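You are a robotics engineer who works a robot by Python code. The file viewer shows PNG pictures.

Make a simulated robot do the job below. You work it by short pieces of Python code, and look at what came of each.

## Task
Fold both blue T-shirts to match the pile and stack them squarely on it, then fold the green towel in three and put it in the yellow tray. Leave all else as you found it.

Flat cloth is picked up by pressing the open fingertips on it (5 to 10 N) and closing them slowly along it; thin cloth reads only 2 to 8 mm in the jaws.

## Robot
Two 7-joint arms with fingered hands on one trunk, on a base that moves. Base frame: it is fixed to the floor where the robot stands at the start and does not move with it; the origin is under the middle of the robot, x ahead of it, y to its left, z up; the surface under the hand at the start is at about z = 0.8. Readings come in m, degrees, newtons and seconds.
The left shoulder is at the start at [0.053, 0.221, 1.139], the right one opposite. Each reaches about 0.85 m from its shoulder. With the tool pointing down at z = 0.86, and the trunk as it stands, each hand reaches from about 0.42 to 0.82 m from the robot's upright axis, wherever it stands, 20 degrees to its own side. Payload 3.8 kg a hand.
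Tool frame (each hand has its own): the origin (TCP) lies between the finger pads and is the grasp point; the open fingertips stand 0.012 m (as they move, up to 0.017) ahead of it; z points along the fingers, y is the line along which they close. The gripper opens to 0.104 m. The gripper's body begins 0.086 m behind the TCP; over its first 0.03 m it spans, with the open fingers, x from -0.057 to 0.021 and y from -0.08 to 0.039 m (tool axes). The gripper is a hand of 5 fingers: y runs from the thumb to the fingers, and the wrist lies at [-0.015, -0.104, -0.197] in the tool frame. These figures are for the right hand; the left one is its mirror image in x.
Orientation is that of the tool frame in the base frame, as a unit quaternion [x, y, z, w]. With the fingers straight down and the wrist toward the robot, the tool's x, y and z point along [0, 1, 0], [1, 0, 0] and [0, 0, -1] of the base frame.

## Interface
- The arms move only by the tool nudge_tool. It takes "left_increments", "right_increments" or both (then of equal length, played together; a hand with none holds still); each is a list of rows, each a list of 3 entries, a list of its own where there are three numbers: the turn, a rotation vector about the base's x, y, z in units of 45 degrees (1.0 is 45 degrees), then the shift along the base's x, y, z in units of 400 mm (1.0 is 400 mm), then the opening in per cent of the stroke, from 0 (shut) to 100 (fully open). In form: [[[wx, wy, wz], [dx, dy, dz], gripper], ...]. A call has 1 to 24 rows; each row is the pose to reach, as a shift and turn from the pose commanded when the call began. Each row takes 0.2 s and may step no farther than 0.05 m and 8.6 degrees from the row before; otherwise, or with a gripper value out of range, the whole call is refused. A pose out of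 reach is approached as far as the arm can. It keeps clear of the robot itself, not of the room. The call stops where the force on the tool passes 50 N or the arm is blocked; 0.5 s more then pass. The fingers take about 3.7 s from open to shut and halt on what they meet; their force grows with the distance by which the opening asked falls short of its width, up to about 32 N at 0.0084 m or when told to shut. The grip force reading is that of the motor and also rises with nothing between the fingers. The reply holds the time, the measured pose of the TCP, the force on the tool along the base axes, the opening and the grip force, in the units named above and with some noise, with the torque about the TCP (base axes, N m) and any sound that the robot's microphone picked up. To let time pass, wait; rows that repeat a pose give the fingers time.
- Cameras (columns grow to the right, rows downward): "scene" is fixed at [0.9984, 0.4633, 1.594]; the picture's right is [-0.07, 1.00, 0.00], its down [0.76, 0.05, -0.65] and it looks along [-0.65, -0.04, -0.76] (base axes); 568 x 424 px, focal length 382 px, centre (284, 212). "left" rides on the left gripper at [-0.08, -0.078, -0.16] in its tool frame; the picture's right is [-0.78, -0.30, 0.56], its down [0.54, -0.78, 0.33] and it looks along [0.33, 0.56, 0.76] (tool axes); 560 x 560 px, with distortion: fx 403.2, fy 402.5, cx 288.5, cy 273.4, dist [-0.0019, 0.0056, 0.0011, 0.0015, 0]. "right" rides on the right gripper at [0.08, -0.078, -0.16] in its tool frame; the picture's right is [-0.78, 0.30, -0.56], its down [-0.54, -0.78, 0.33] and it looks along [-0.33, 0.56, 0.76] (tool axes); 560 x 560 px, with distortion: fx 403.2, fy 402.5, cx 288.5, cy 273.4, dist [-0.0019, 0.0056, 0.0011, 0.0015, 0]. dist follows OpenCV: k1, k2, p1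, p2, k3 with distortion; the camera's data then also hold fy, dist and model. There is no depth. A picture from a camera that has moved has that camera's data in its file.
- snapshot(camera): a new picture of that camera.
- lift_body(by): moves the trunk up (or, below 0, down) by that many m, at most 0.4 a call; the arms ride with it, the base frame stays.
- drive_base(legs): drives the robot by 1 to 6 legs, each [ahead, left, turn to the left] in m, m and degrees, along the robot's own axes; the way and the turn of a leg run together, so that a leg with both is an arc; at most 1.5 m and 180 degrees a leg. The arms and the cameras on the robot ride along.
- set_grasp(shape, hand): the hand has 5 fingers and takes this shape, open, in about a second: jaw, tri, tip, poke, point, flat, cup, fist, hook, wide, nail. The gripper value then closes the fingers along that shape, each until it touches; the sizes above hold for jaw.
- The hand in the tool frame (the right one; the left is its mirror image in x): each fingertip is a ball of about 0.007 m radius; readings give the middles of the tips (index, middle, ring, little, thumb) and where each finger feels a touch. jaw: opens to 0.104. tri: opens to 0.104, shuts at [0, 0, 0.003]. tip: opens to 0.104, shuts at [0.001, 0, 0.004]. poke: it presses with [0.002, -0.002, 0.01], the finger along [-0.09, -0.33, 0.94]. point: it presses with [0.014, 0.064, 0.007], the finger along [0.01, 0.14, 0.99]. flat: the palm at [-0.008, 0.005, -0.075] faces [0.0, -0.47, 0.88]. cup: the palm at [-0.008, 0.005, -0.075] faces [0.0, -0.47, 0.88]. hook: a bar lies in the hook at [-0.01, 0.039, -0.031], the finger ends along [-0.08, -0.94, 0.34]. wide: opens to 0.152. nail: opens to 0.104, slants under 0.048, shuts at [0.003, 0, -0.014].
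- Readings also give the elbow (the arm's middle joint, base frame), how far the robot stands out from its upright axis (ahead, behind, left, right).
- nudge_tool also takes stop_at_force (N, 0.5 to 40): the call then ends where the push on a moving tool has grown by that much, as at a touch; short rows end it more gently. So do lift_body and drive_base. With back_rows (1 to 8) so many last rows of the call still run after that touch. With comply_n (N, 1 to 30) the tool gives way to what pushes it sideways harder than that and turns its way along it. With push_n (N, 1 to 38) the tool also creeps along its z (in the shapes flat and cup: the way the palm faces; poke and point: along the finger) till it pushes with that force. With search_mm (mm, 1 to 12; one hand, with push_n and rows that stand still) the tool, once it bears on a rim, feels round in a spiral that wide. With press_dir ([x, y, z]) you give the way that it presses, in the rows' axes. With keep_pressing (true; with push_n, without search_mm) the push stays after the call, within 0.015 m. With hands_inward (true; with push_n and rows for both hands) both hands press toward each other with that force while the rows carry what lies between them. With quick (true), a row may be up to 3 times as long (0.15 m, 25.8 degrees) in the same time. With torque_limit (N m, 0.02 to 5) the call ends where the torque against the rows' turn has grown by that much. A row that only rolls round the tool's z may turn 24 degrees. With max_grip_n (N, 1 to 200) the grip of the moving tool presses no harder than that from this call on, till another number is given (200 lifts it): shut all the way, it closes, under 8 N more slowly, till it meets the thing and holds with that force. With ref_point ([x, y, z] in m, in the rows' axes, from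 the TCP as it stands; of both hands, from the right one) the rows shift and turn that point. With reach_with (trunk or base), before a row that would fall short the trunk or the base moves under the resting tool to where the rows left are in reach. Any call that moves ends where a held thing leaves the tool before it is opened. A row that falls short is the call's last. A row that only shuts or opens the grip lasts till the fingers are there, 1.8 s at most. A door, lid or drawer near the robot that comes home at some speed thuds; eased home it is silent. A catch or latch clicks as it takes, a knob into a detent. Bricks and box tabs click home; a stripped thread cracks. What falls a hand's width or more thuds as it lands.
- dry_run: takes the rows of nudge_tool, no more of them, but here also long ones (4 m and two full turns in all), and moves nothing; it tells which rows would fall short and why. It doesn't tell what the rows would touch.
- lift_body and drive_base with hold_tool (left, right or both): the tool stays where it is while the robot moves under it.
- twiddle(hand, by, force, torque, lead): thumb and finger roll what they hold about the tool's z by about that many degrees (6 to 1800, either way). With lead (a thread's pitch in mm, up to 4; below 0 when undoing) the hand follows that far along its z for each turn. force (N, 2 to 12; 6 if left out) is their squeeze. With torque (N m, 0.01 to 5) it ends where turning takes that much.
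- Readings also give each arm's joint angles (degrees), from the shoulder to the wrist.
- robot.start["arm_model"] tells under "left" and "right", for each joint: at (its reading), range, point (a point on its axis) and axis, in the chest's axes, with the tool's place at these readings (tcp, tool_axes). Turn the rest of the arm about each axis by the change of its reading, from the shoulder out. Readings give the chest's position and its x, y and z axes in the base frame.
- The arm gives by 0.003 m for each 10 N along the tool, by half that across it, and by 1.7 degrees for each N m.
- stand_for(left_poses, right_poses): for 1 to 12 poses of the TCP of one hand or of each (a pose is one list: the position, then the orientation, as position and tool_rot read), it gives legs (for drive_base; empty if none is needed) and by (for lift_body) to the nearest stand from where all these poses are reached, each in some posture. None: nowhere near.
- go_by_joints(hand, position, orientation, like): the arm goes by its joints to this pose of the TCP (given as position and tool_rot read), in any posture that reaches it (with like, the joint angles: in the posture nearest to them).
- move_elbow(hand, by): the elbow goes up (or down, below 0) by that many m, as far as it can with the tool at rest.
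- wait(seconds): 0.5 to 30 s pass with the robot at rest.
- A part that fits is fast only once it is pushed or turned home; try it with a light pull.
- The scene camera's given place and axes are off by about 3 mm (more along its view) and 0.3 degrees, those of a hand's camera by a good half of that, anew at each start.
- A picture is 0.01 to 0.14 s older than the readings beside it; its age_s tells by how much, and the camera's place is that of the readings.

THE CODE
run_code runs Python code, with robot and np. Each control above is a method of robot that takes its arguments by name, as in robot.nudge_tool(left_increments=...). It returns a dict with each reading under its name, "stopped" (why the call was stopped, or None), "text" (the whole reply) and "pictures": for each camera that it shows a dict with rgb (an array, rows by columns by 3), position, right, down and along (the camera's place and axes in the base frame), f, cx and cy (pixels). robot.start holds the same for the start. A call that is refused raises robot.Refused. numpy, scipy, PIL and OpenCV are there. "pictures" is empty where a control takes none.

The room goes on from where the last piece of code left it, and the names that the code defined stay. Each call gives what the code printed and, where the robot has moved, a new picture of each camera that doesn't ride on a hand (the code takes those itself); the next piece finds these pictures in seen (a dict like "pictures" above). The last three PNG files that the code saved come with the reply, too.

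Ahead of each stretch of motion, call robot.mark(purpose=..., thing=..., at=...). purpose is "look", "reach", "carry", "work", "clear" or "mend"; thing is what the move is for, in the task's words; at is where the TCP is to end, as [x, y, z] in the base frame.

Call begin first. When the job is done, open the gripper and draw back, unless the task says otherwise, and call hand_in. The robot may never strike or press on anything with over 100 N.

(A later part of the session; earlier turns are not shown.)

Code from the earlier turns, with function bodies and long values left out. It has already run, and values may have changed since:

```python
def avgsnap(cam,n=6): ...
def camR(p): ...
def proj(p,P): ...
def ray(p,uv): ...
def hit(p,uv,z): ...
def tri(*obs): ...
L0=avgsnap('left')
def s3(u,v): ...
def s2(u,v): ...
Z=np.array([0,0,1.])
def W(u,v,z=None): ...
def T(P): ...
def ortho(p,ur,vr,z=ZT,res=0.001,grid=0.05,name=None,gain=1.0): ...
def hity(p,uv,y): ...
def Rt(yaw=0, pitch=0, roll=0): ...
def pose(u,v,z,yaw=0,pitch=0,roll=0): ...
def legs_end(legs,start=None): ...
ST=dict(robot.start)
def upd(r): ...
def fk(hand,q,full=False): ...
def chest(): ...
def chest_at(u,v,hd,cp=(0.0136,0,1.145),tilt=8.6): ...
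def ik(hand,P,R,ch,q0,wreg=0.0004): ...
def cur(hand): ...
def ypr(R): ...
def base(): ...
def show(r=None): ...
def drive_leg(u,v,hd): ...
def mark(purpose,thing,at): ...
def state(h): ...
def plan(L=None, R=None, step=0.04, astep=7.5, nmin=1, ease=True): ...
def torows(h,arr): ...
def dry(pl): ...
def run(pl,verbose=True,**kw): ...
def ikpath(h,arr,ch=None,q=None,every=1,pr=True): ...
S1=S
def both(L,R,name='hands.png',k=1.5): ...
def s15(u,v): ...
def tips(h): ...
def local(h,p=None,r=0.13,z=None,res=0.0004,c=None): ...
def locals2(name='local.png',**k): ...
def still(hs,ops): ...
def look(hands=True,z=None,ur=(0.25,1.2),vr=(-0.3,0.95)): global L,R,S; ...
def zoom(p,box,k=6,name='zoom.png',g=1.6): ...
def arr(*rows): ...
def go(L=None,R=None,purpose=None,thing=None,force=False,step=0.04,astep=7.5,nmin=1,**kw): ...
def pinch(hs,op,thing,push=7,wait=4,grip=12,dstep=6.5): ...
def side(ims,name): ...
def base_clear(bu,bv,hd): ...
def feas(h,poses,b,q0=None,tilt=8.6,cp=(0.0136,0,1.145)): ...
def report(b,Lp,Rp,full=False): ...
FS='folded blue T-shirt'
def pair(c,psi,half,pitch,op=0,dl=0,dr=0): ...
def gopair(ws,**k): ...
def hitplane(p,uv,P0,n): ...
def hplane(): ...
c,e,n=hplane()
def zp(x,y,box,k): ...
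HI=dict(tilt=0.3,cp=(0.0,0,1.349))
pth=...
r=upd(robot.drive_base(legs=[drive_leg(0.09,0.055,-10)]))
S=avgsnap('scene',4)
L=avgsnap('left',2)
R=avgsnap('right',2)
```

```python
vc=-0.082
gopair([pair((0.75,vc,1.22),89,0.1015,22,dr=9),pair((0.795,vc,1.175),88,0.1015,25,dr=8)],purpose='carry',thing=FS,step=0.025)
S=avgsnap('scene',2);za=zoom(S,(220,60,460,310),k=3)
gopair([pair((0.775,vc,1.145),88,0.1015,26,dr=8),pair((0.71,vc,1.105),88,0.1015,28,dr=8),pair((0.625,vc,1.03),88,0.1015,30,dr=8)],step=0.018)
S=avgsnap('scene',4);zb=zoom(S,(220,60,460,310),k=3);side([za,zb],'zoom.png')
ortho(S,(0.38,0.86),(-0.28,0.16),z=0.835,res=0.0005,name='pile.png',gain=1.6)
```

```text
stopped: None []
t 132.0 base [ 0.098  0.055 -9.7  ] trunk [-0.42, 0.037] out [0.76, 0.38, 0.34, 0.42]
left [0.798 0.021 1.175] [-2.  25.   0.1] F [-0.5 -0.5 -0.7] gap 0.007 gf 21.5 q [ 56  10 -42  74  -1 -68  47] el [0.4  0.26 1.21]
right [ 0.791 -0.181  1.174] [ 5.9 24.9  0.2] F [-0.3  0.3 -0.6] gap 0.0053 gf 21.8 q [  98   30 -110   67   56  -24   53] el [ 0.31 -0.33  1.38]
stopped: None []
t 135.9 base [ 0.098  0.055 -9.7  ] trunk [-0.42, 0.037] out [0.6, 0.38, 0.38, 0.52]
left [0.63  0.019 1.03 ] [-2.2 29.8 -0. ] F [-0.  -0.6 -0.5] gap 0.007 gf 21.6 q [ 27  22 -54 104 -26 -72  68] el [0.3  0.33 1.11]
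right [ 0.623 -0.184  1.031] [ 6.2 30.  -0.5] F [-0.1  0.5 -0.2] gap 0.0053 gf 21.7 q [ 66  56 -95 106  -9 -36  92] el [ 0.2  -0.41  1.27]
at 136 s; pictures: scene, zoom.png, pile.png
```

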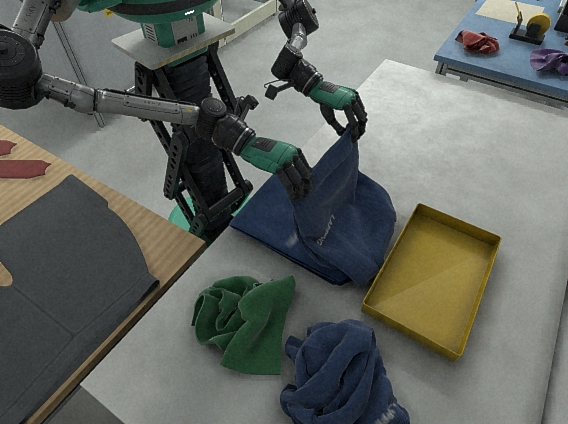

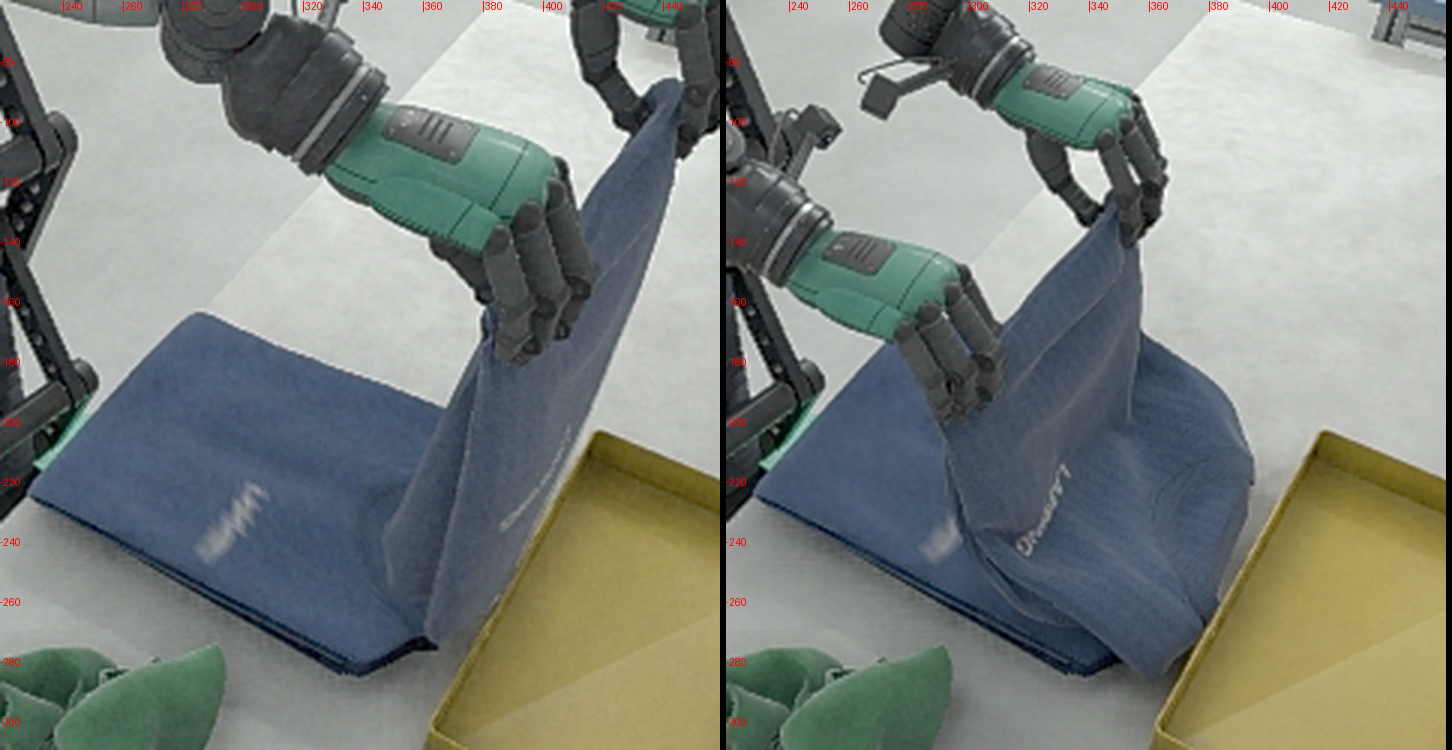

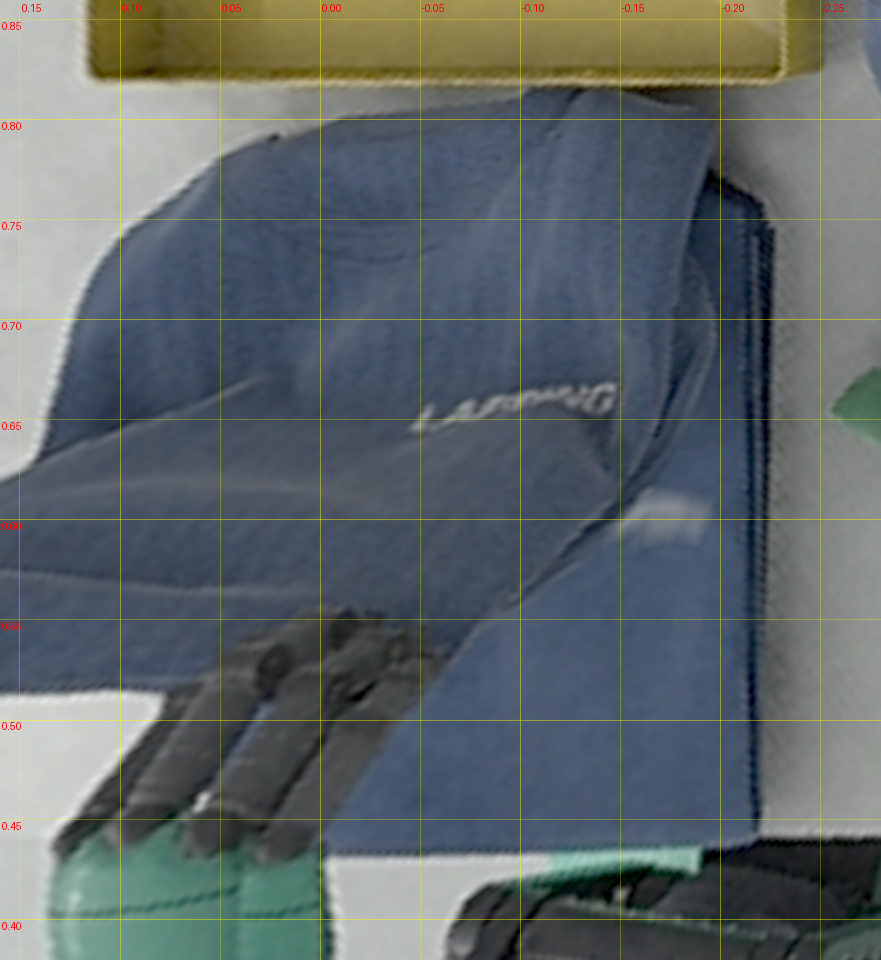

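```python
mark('carry',FS,(0.465,-0.085,0.87))
r=upd(robot.drive_base(legs=[drive_leg(-0.03,0.06,-9.7)],hold_tool='both'));show(r)
gopair([pair((0.55,-0.085,0.96),86,0.1015,36,dr=8),pair((0.49,-0.085,0.895),85,0.1015,44,dr=7)],step=0.016)
S=avgsnap('scene',4);zoom(S,(200,100,420,310),k=5)
ortho(S,(0.38,0.86),(-0.28,0.16),z=0.845,res=0.0005,name='pile.png',gain=1.6)
L=avgsnap('left',2);R=avgsnap('right',2);both(L,R)
```

```text
stopped: None []
t 139.8 base [-0.034  0.064 -9.6  ] trunk [-0.419, 0.037] out [0.72, 0.38, 0.35, 0.44]
left [0.628 0.018 1.03 ] [-2.2 30.1  0.1] F [-0.4 -0.3 -0.6] gap 0.007 gf 22.1 q [ 41  13 -50  76 -20 -56  66] el [0.22 0.29 1.14]
right [ 0.62  -0.185  1.03 ] [ 6.1 30.  -0.5] F [-0.3  0.4 -0.5] gap 0.0053 gf 21.9 q [ 72  36 -96  72   2 -22  87] el [ 0.15 -0.34  1.27]
stopped: None []
t 143.8 base [-0.034  0.064 -9.6  ] trunk [-0.419, 0.037] out [0.58, 0.38, 0.36, 0.47]
left [0.499 0.016 0.895] [-4.8 43.9 -0.3] F [-0.2 -0.1 -0.3] gap 0.0073 gf 22.6 q [ 20  16 -62  76 -64 -56 104] el [0.13 0.32 1.08]
right [ 0.482 -0.186  0.895] [ 2.  43.8  0.2] F [ 0.1  0.7 -0.2] gap 0.0053 gf 22.0 q [ 34  42 -78  82 -68 -40 130] el [ 0.04 -0.35  1.16]
at 144 s; pictures: scene, zoom.png, pile.png, hands.png
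```

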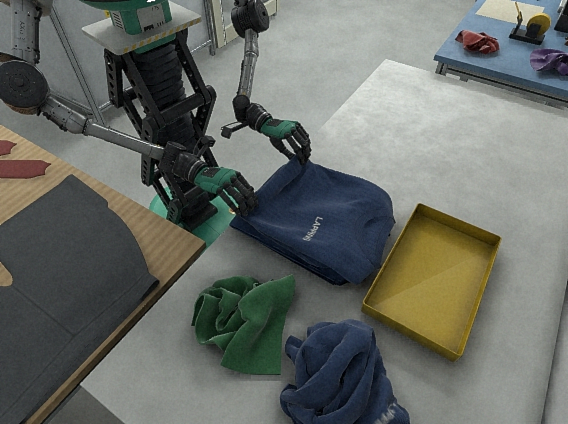

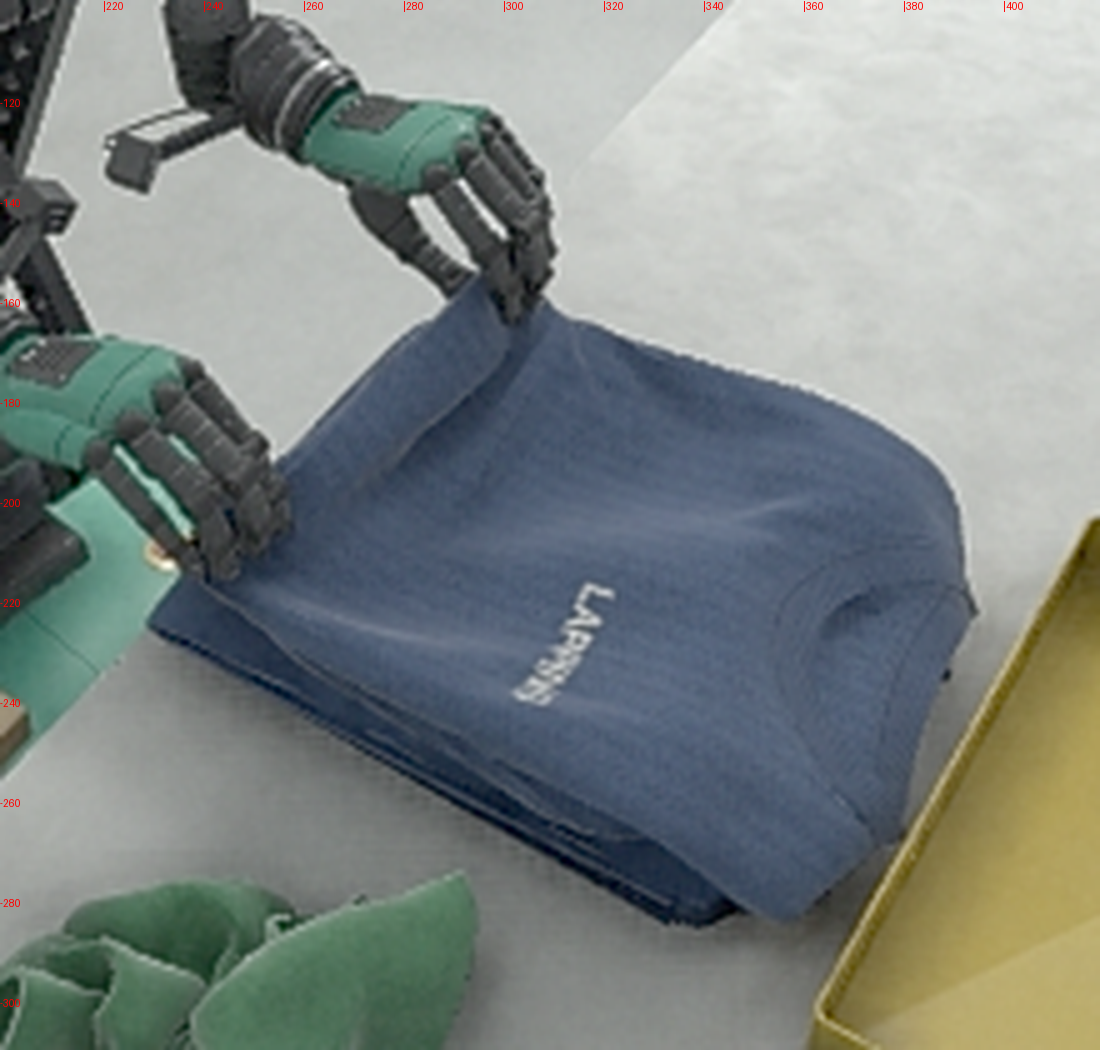

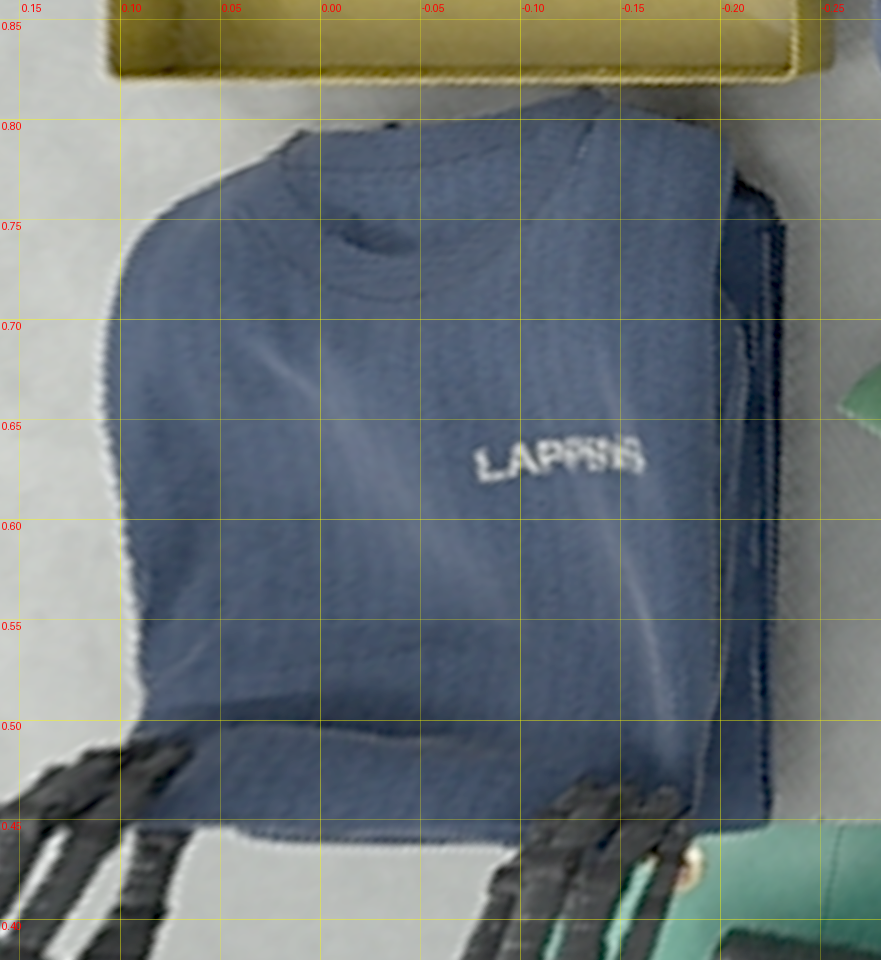

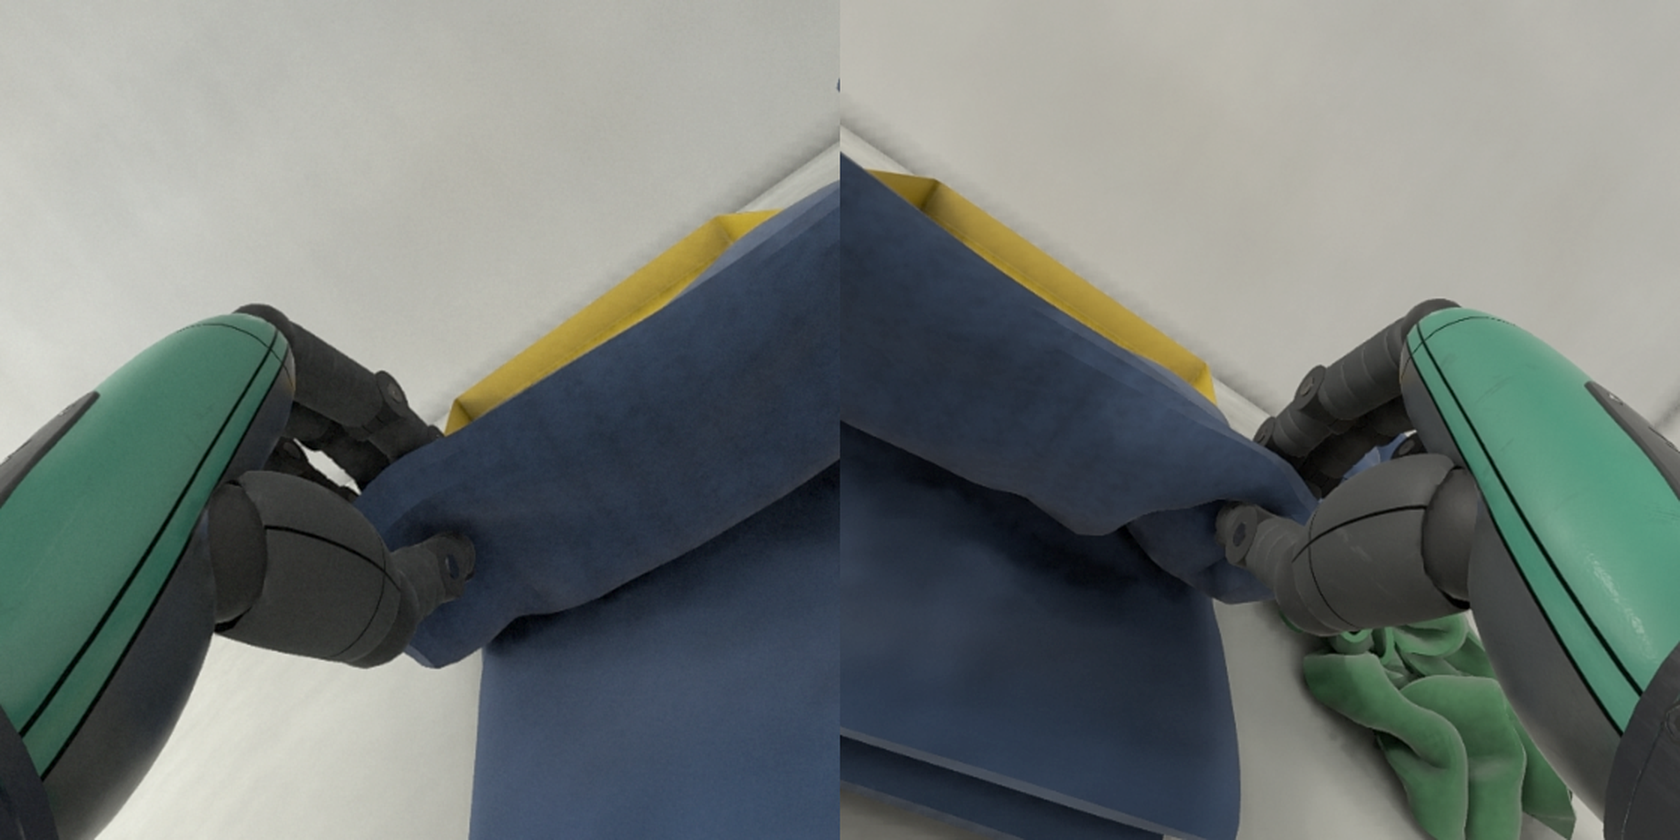

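```python
gopair([pair((0.47,-0.082,0.876),85,0.1015,48,dr=7),pair((0.456,-0.079,0.858),85,0.1015,50,dr=7)],step=0.008)
S=avgsnap('scene',4);zoom(S,(200,100,420,310),k=5)
ortho(S,(0.38,0.86),(-0.28,0.16),z=0.845,res=0.0005,name='pile.png',gain=1.6)
L=avgsnap('left',2);R=avgsnap('right',2);both(L,R)
```

```text
stopped: None []
t 145.9 base [-0.034  0.064 -9.6  ] trunk [-0.419, 0.037] out [0.54, 0.38, 0.35, 0.45]
left [0.465 0.022 0.858] [-5.4 49.9  0.5] F [ 0.3 -0.3  1.2] gap 0.0073 gf 21.9 q [ 17  14 -67  68 -78 -62 118] el [0.12 0.31 1.08]
right [ 0.447 -0.18   0.858] [ 2.5 50.1 -0.6] F [0.5 0.7 0.3] gap 0.0053 gf 21.9 q [ 28  39 -82  74 -83 -50 143] el [ 0.03 -0.33  1.13]
at 146 s; pictures: scene, zoom.png, pile.png, hands.png
```

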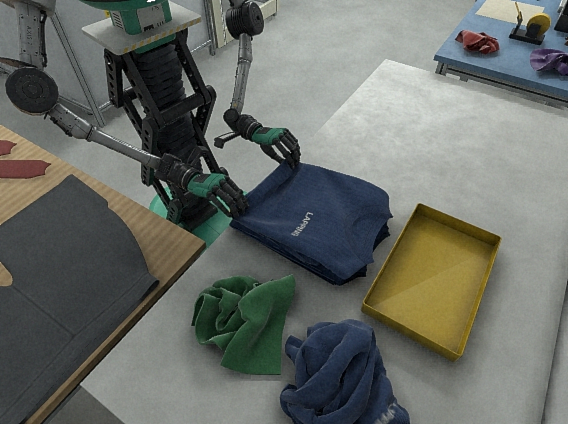

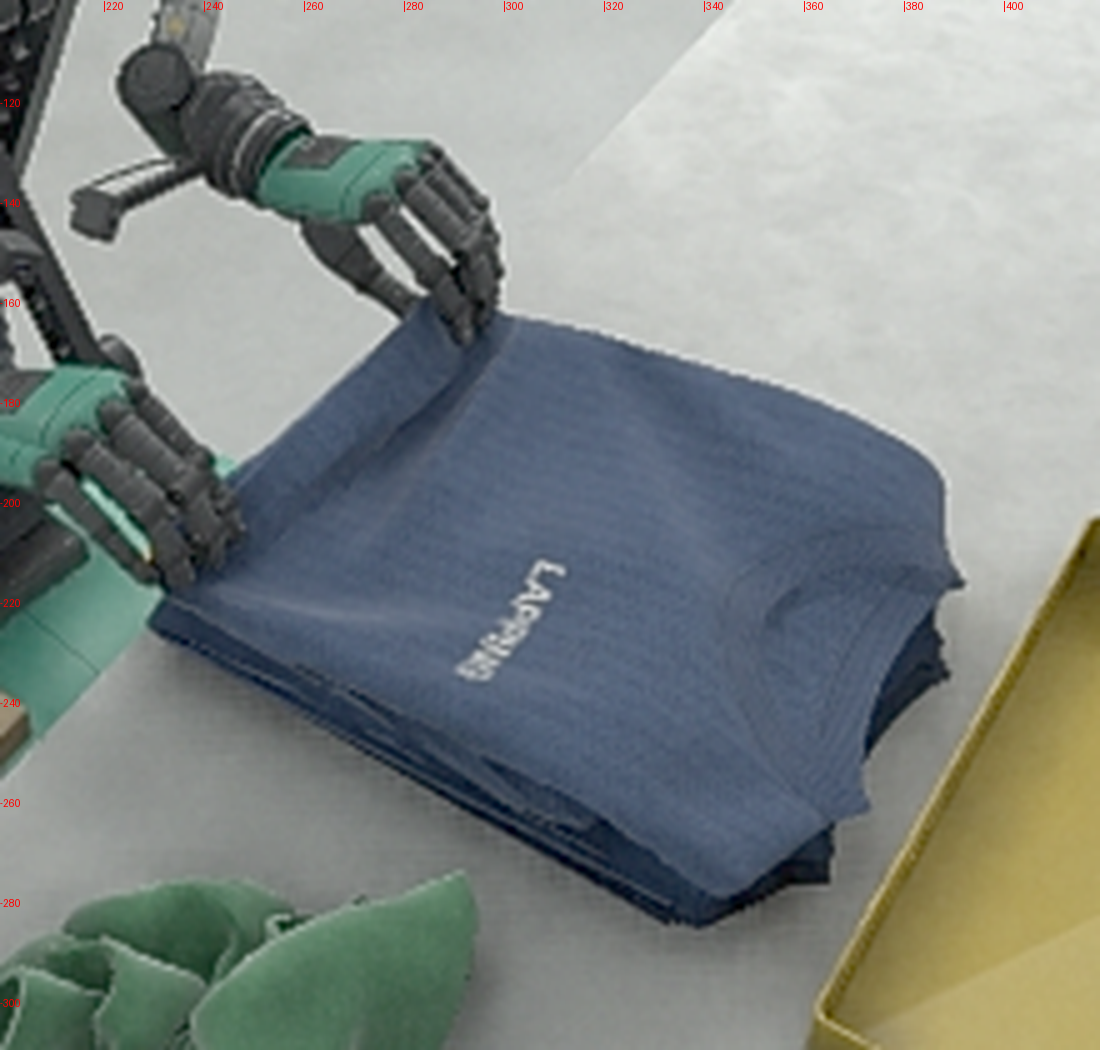

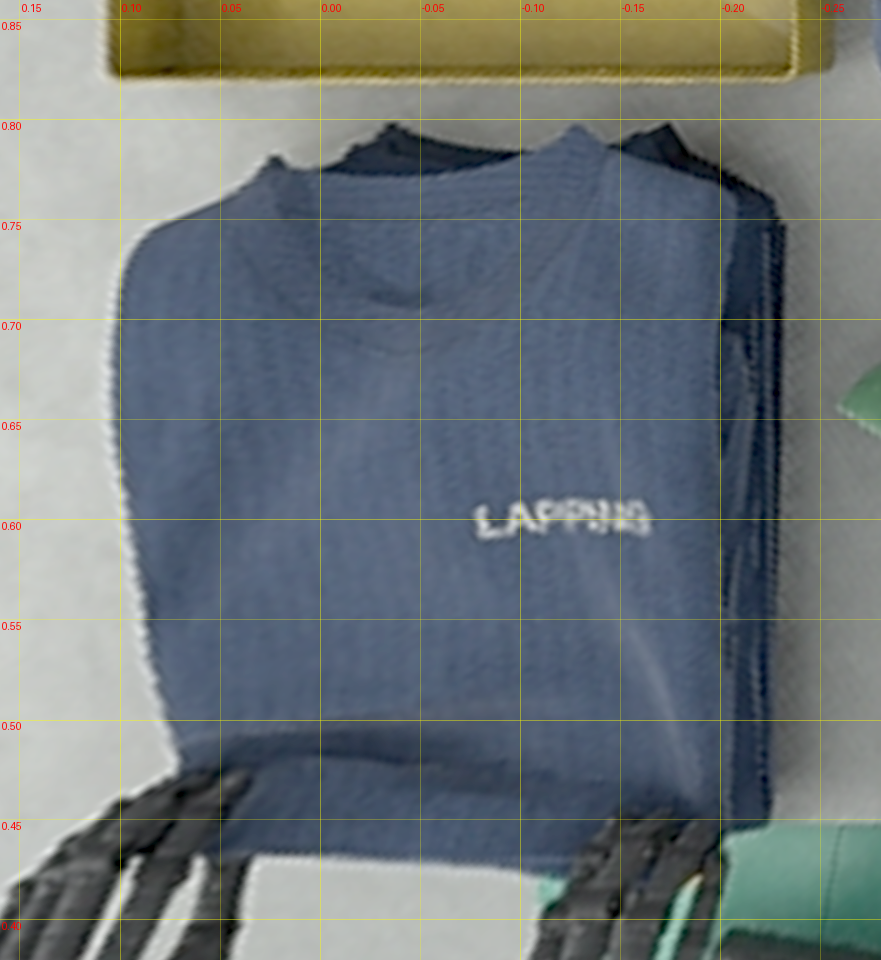

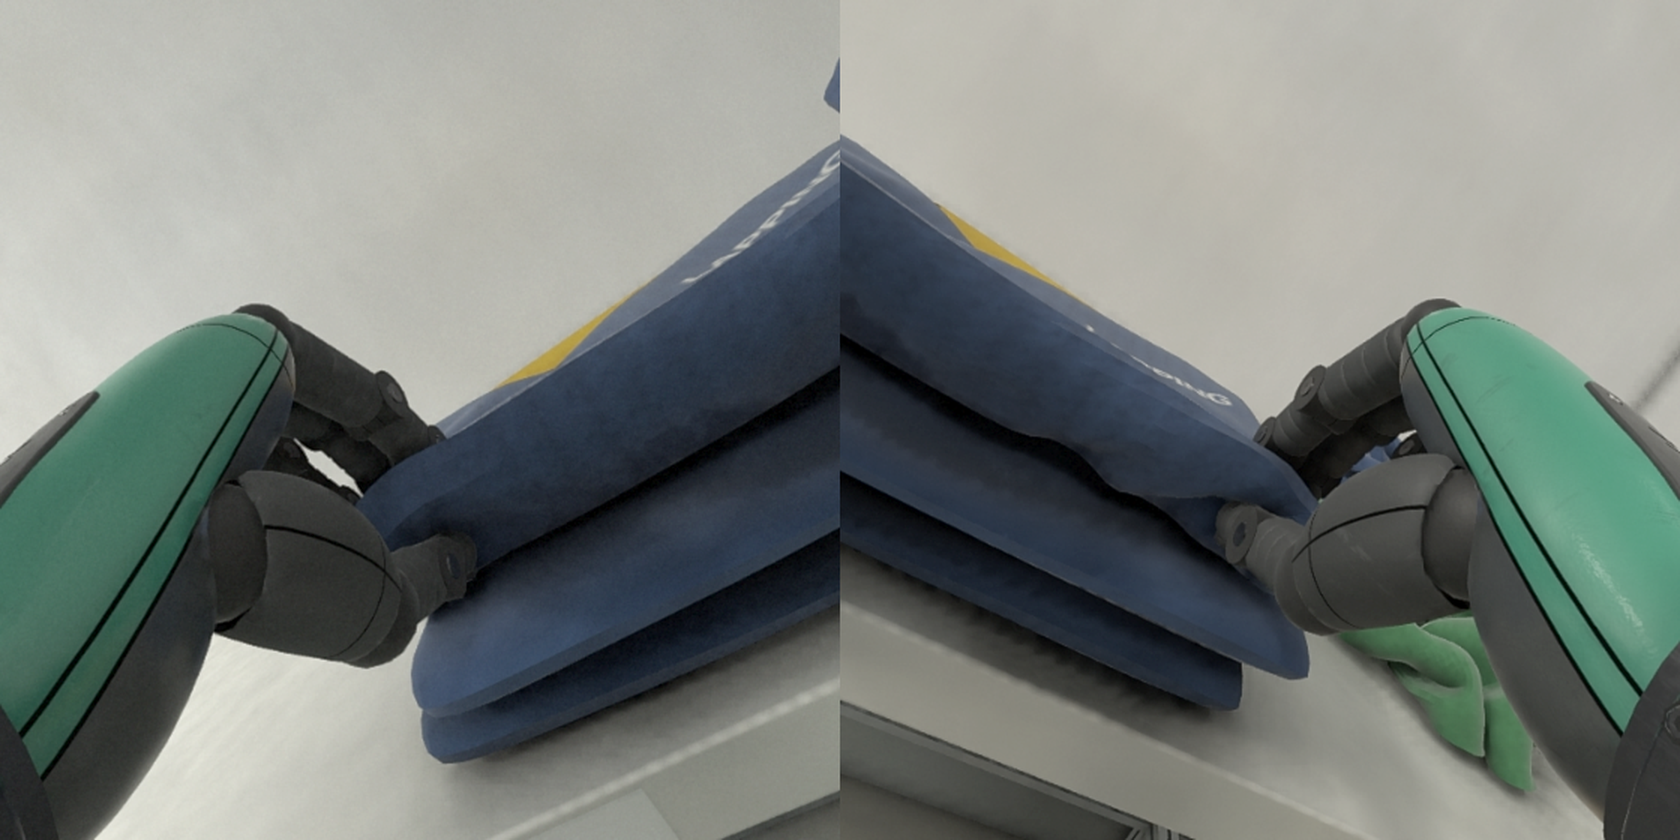

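```python
ws=[pair((0.456-0.0015*i,-0.079,0.859+0.0022*i),85,0.1015,50,op=6.5*i,dr=7) for i in range(1,9)]
ws+=[pair((0.44,-0.079,0.877),85,0.1015,50,op=52,dr=7),pair((0.425,-0.079,0.878),85,0.1015,49,op=52,dr=7),pair((0.41,-0.079,0.882),85,0.1015,47,op=52,dr=7),pair((0.395,-0.079,0.895),85,0.1015,43,op=52,dr=7),pair((0.39,-0.079,0.92),85,0.1015,38,op=52,dr=7),pair((0.395,-0.079,0.955),85,0.1015,31,op=52,dr=7)]
pl={'left':np.array([w[0] for w in ws]),'right':np.array([w[1] for w in ws])};print(dry(pl))
mark('clear',FS,(0.395,-0.079,0.955));run(pl)
S=avgsnap('scene',6);zoom(S,(200,100,420,310),k=5)
ortho(S,(0.38,0.86),(-0.28,0.16),z=0.85,res=0.0005,name='pile.png',gain=1.6)
L=avgsnap('left',2);R=avgsnap('right',2);both(L,R)
```

```text
[('every row is in reach', '')]
stopped: None []
t 149.3 base [-0.034  0.064 -9.6  ] trunk [-0.419, 0.037] out [0.5, 0.38, 0.38, 0.54]
left [0.404 0.023 0.954] [-4.8 30.9 -0.2] F [-0.4 -0.3 -0.2] gap 0.0521 gf 0.0 q [ 10  24 -59 109 -44 -69  77] el [0.09 0.36 1.08]
right [ 0.386 -0.18   0.955] [ 1.8 31.   0.1] F [0.  0.  0.1] gap 0.0519 gf 0.0 q [ 32  62 -78 116 -34 -44 101] el [-0.01 -0.41  1.22]
at 149 s; pictures: scene, zoom.png, pile.png, hands.png
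```

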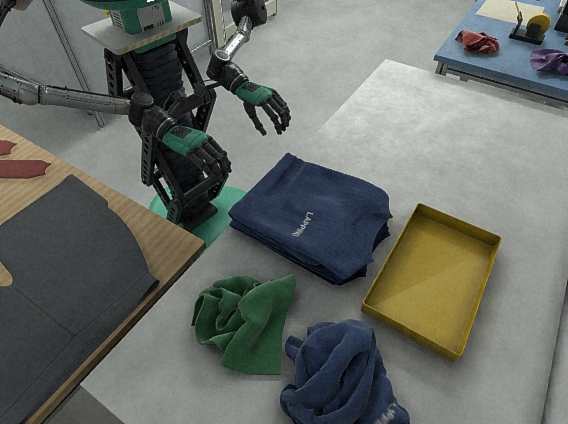

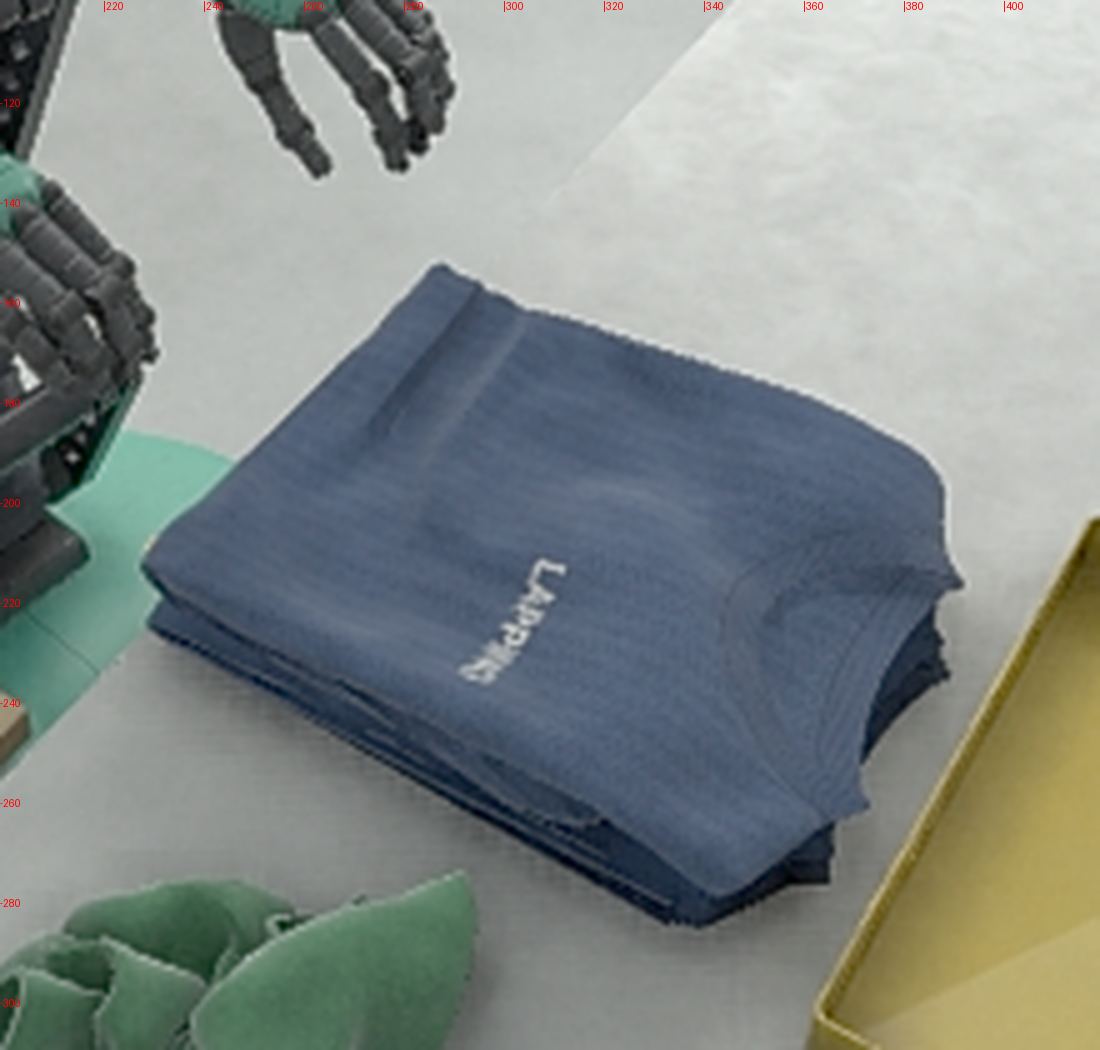

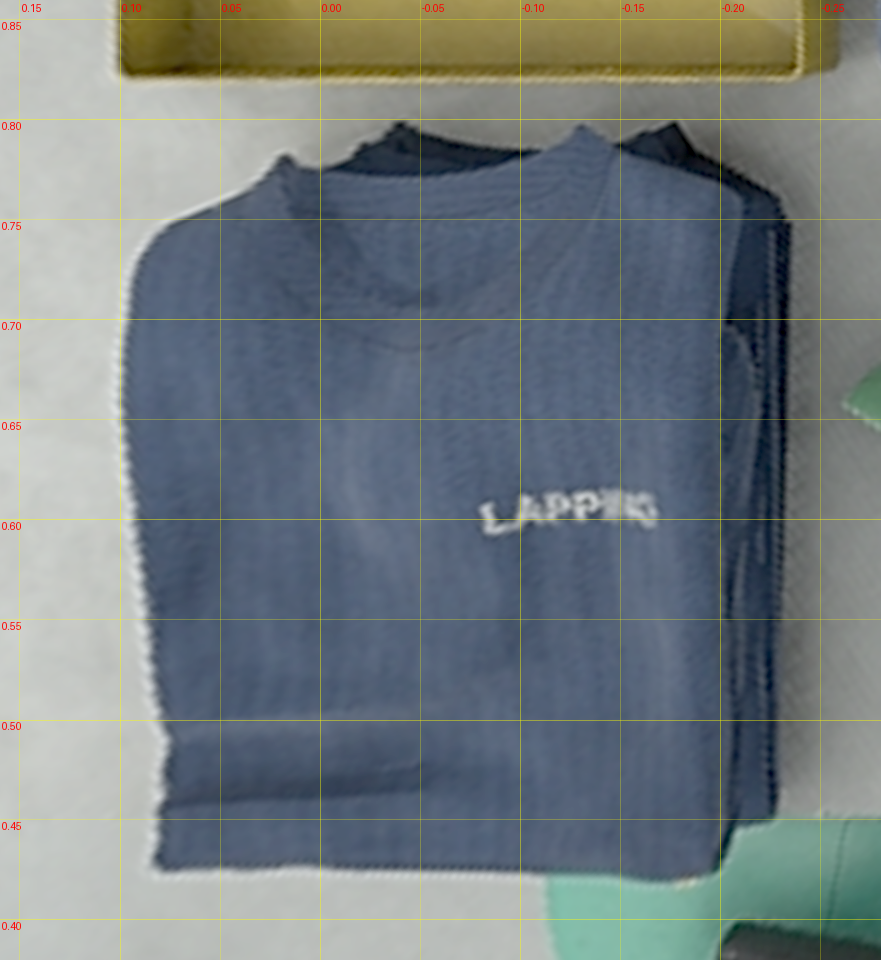

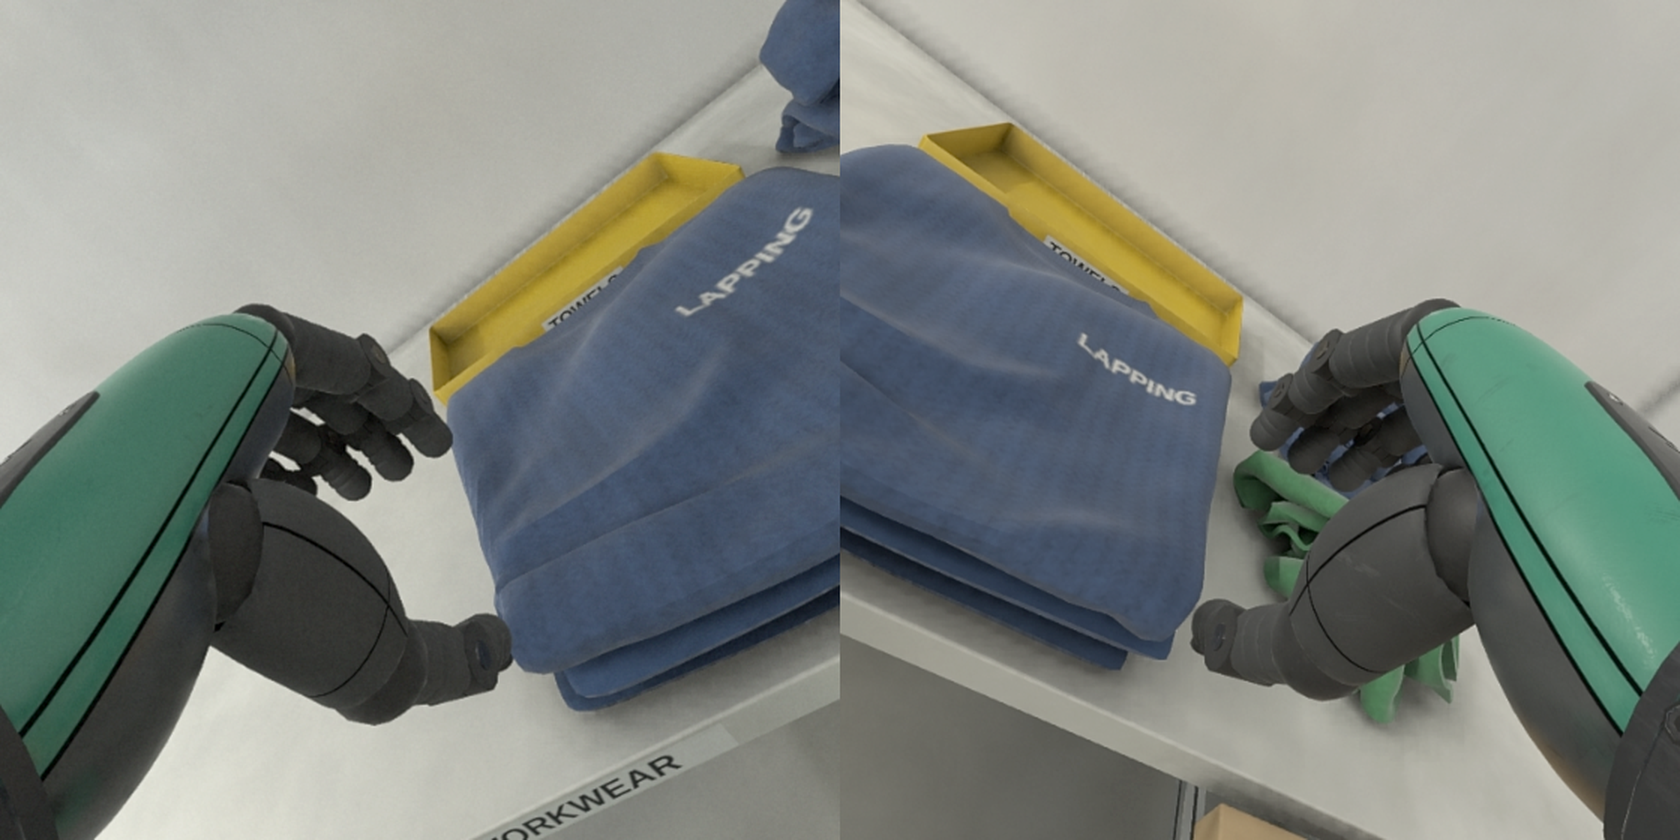

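```python
S=avgsnap('scene',16);zoom(S,(265,305,425,424),k=9,name='heapS.png',g=1.8)
zoom(L0,(140,95,335,255),k=7,name='heapL.png',g=1.7)
```

```text
at 149 s; pictures: heapS.png, heapL.png
```

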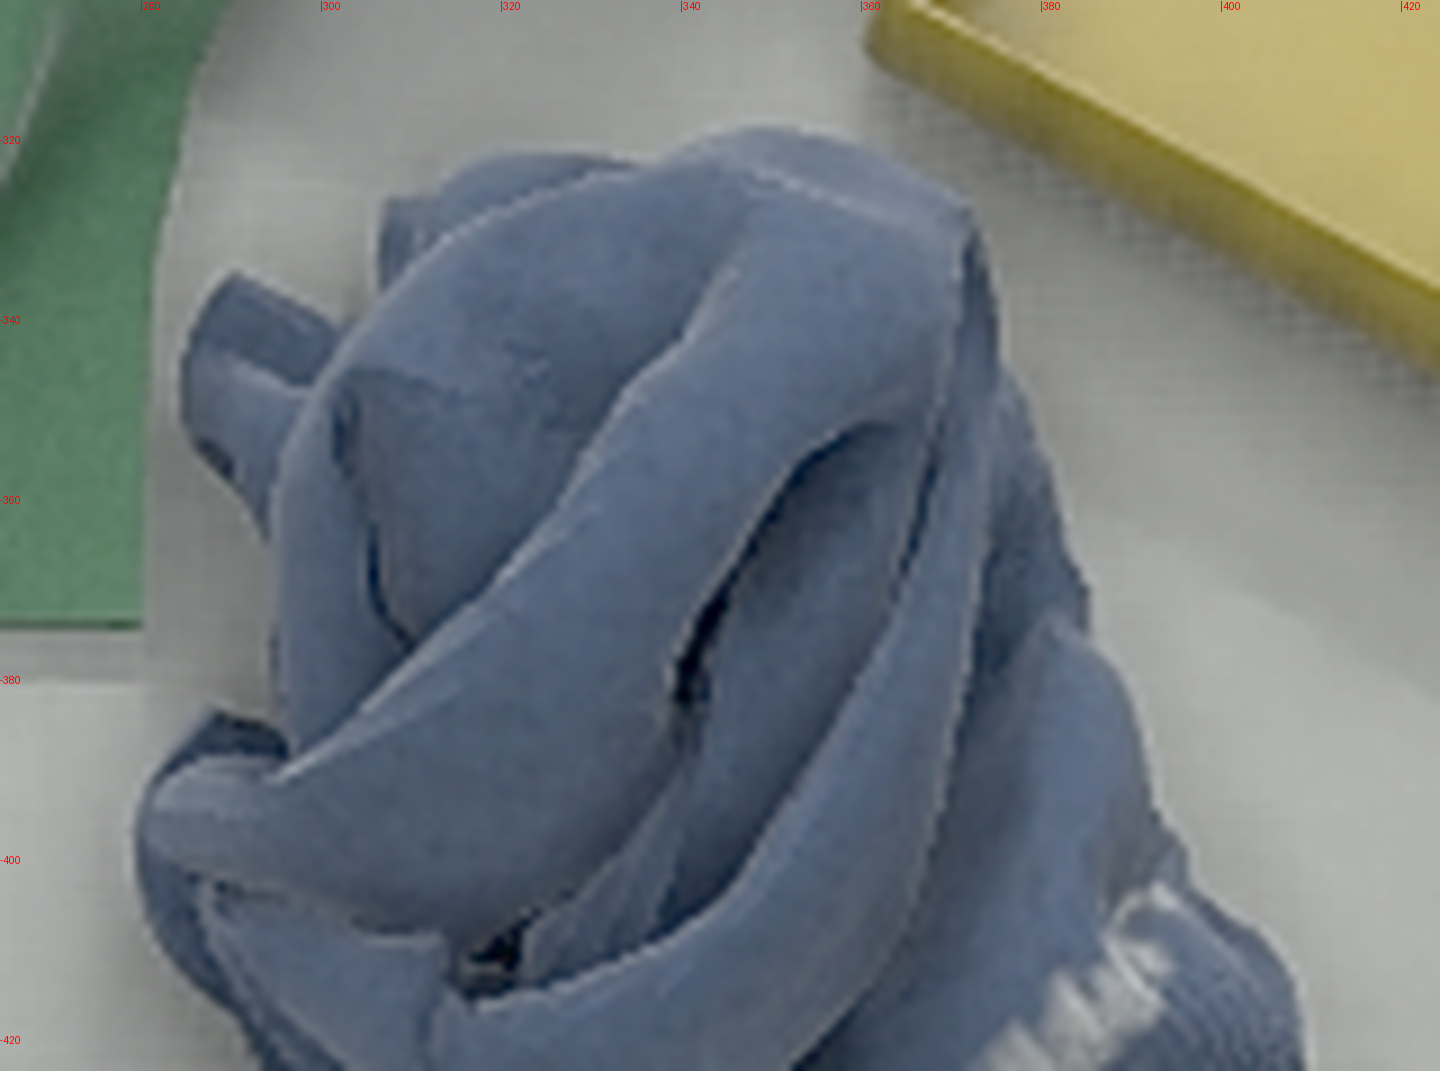

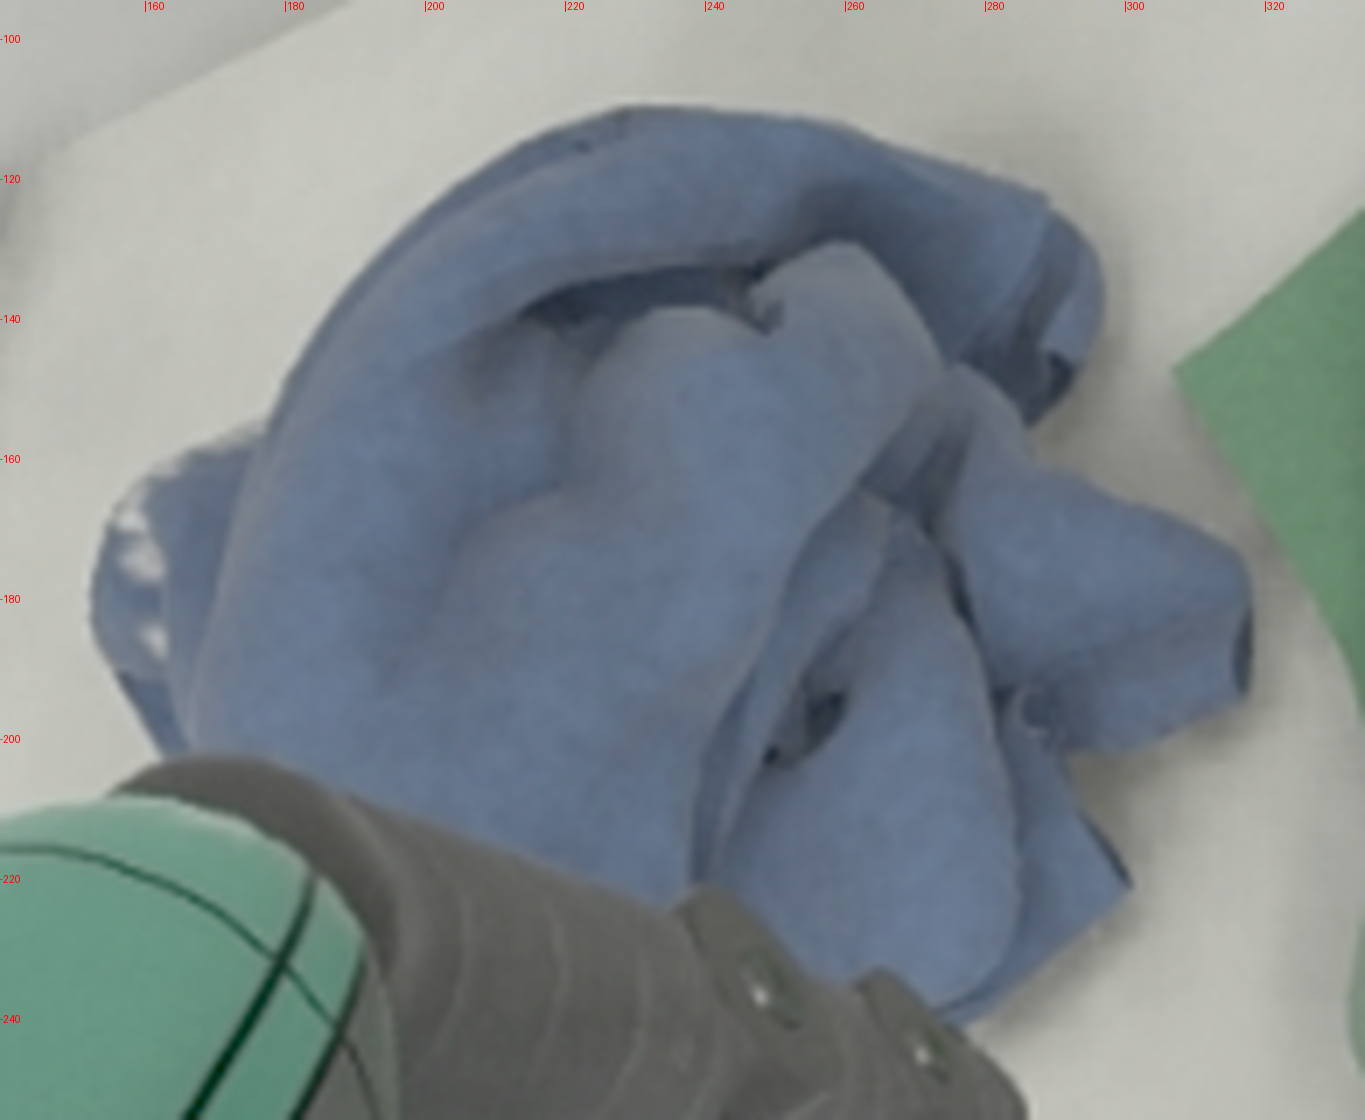

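```python
S2N='crumpled blue T-shirt'
mark('reach',S2N,(0.70,-0.45,1.02))
r=upd(robot.drive_base(legs=[drive_leg(0.22,0.075,-10)]));show(r)
go(R=[(0.66,-0.30,1.02,-10,15,0,52),(0.68,-0.46,1.02,-20,5,0,52)])
R=avgsnap('right',6);RH1=R;zoom(R,(0,0,560,560),k=2,name='heapR.png',g=1.6)
```

```text
stopped: None []
t 151.8 base [  0.212   0.078 -10.2  ] trunk [-0.419, 0.037] out [0.5, 0.35, 0.38, 0.54]
left [0.65  0.031 0.955] [-5.2 31.1 -0.2] F [-0.5 -0.1 -0.1] gap 0.0521 gf 0.0 q [ 10  24 -59 109 -44 -69  77] el [0.34 0.37 1.08]
right [ 0.631 -0.172  0.956] [ 1.2 31.2  0.2] F [-0.4  0.3  0.1] gap 0.0519 gf 0.0 q [ 32  62 -78 116 -34 -44 101] el [ 0.23 -0.4   1.22]
stopped: None []
t 154.7 base [  0.212   0.078 -10.2  ] trunk [-0.419, 0.037] out [0.62, 0.35, 0.38, 0.55]
left [0.651 0.031 0.955] [-5.2 31.  -0.3] F [-0.4  0.1 -0.1] gap 0.0521 gf 0.0 q [ 10  24 -59 109 -44 -69  77] el [0.34 0.37 1.08]
right [ 0.681 -0.459  1.019] [-19.9   4.7  -0.1] F [-0.   0.1 -0.1] gap 0.0519 gf 0.0 q [ 61  72 -77  86  56 -39  40] el [ 0.25 -0.43  1.3 ]
at 155 s; pictures: scene, heapR.png
```

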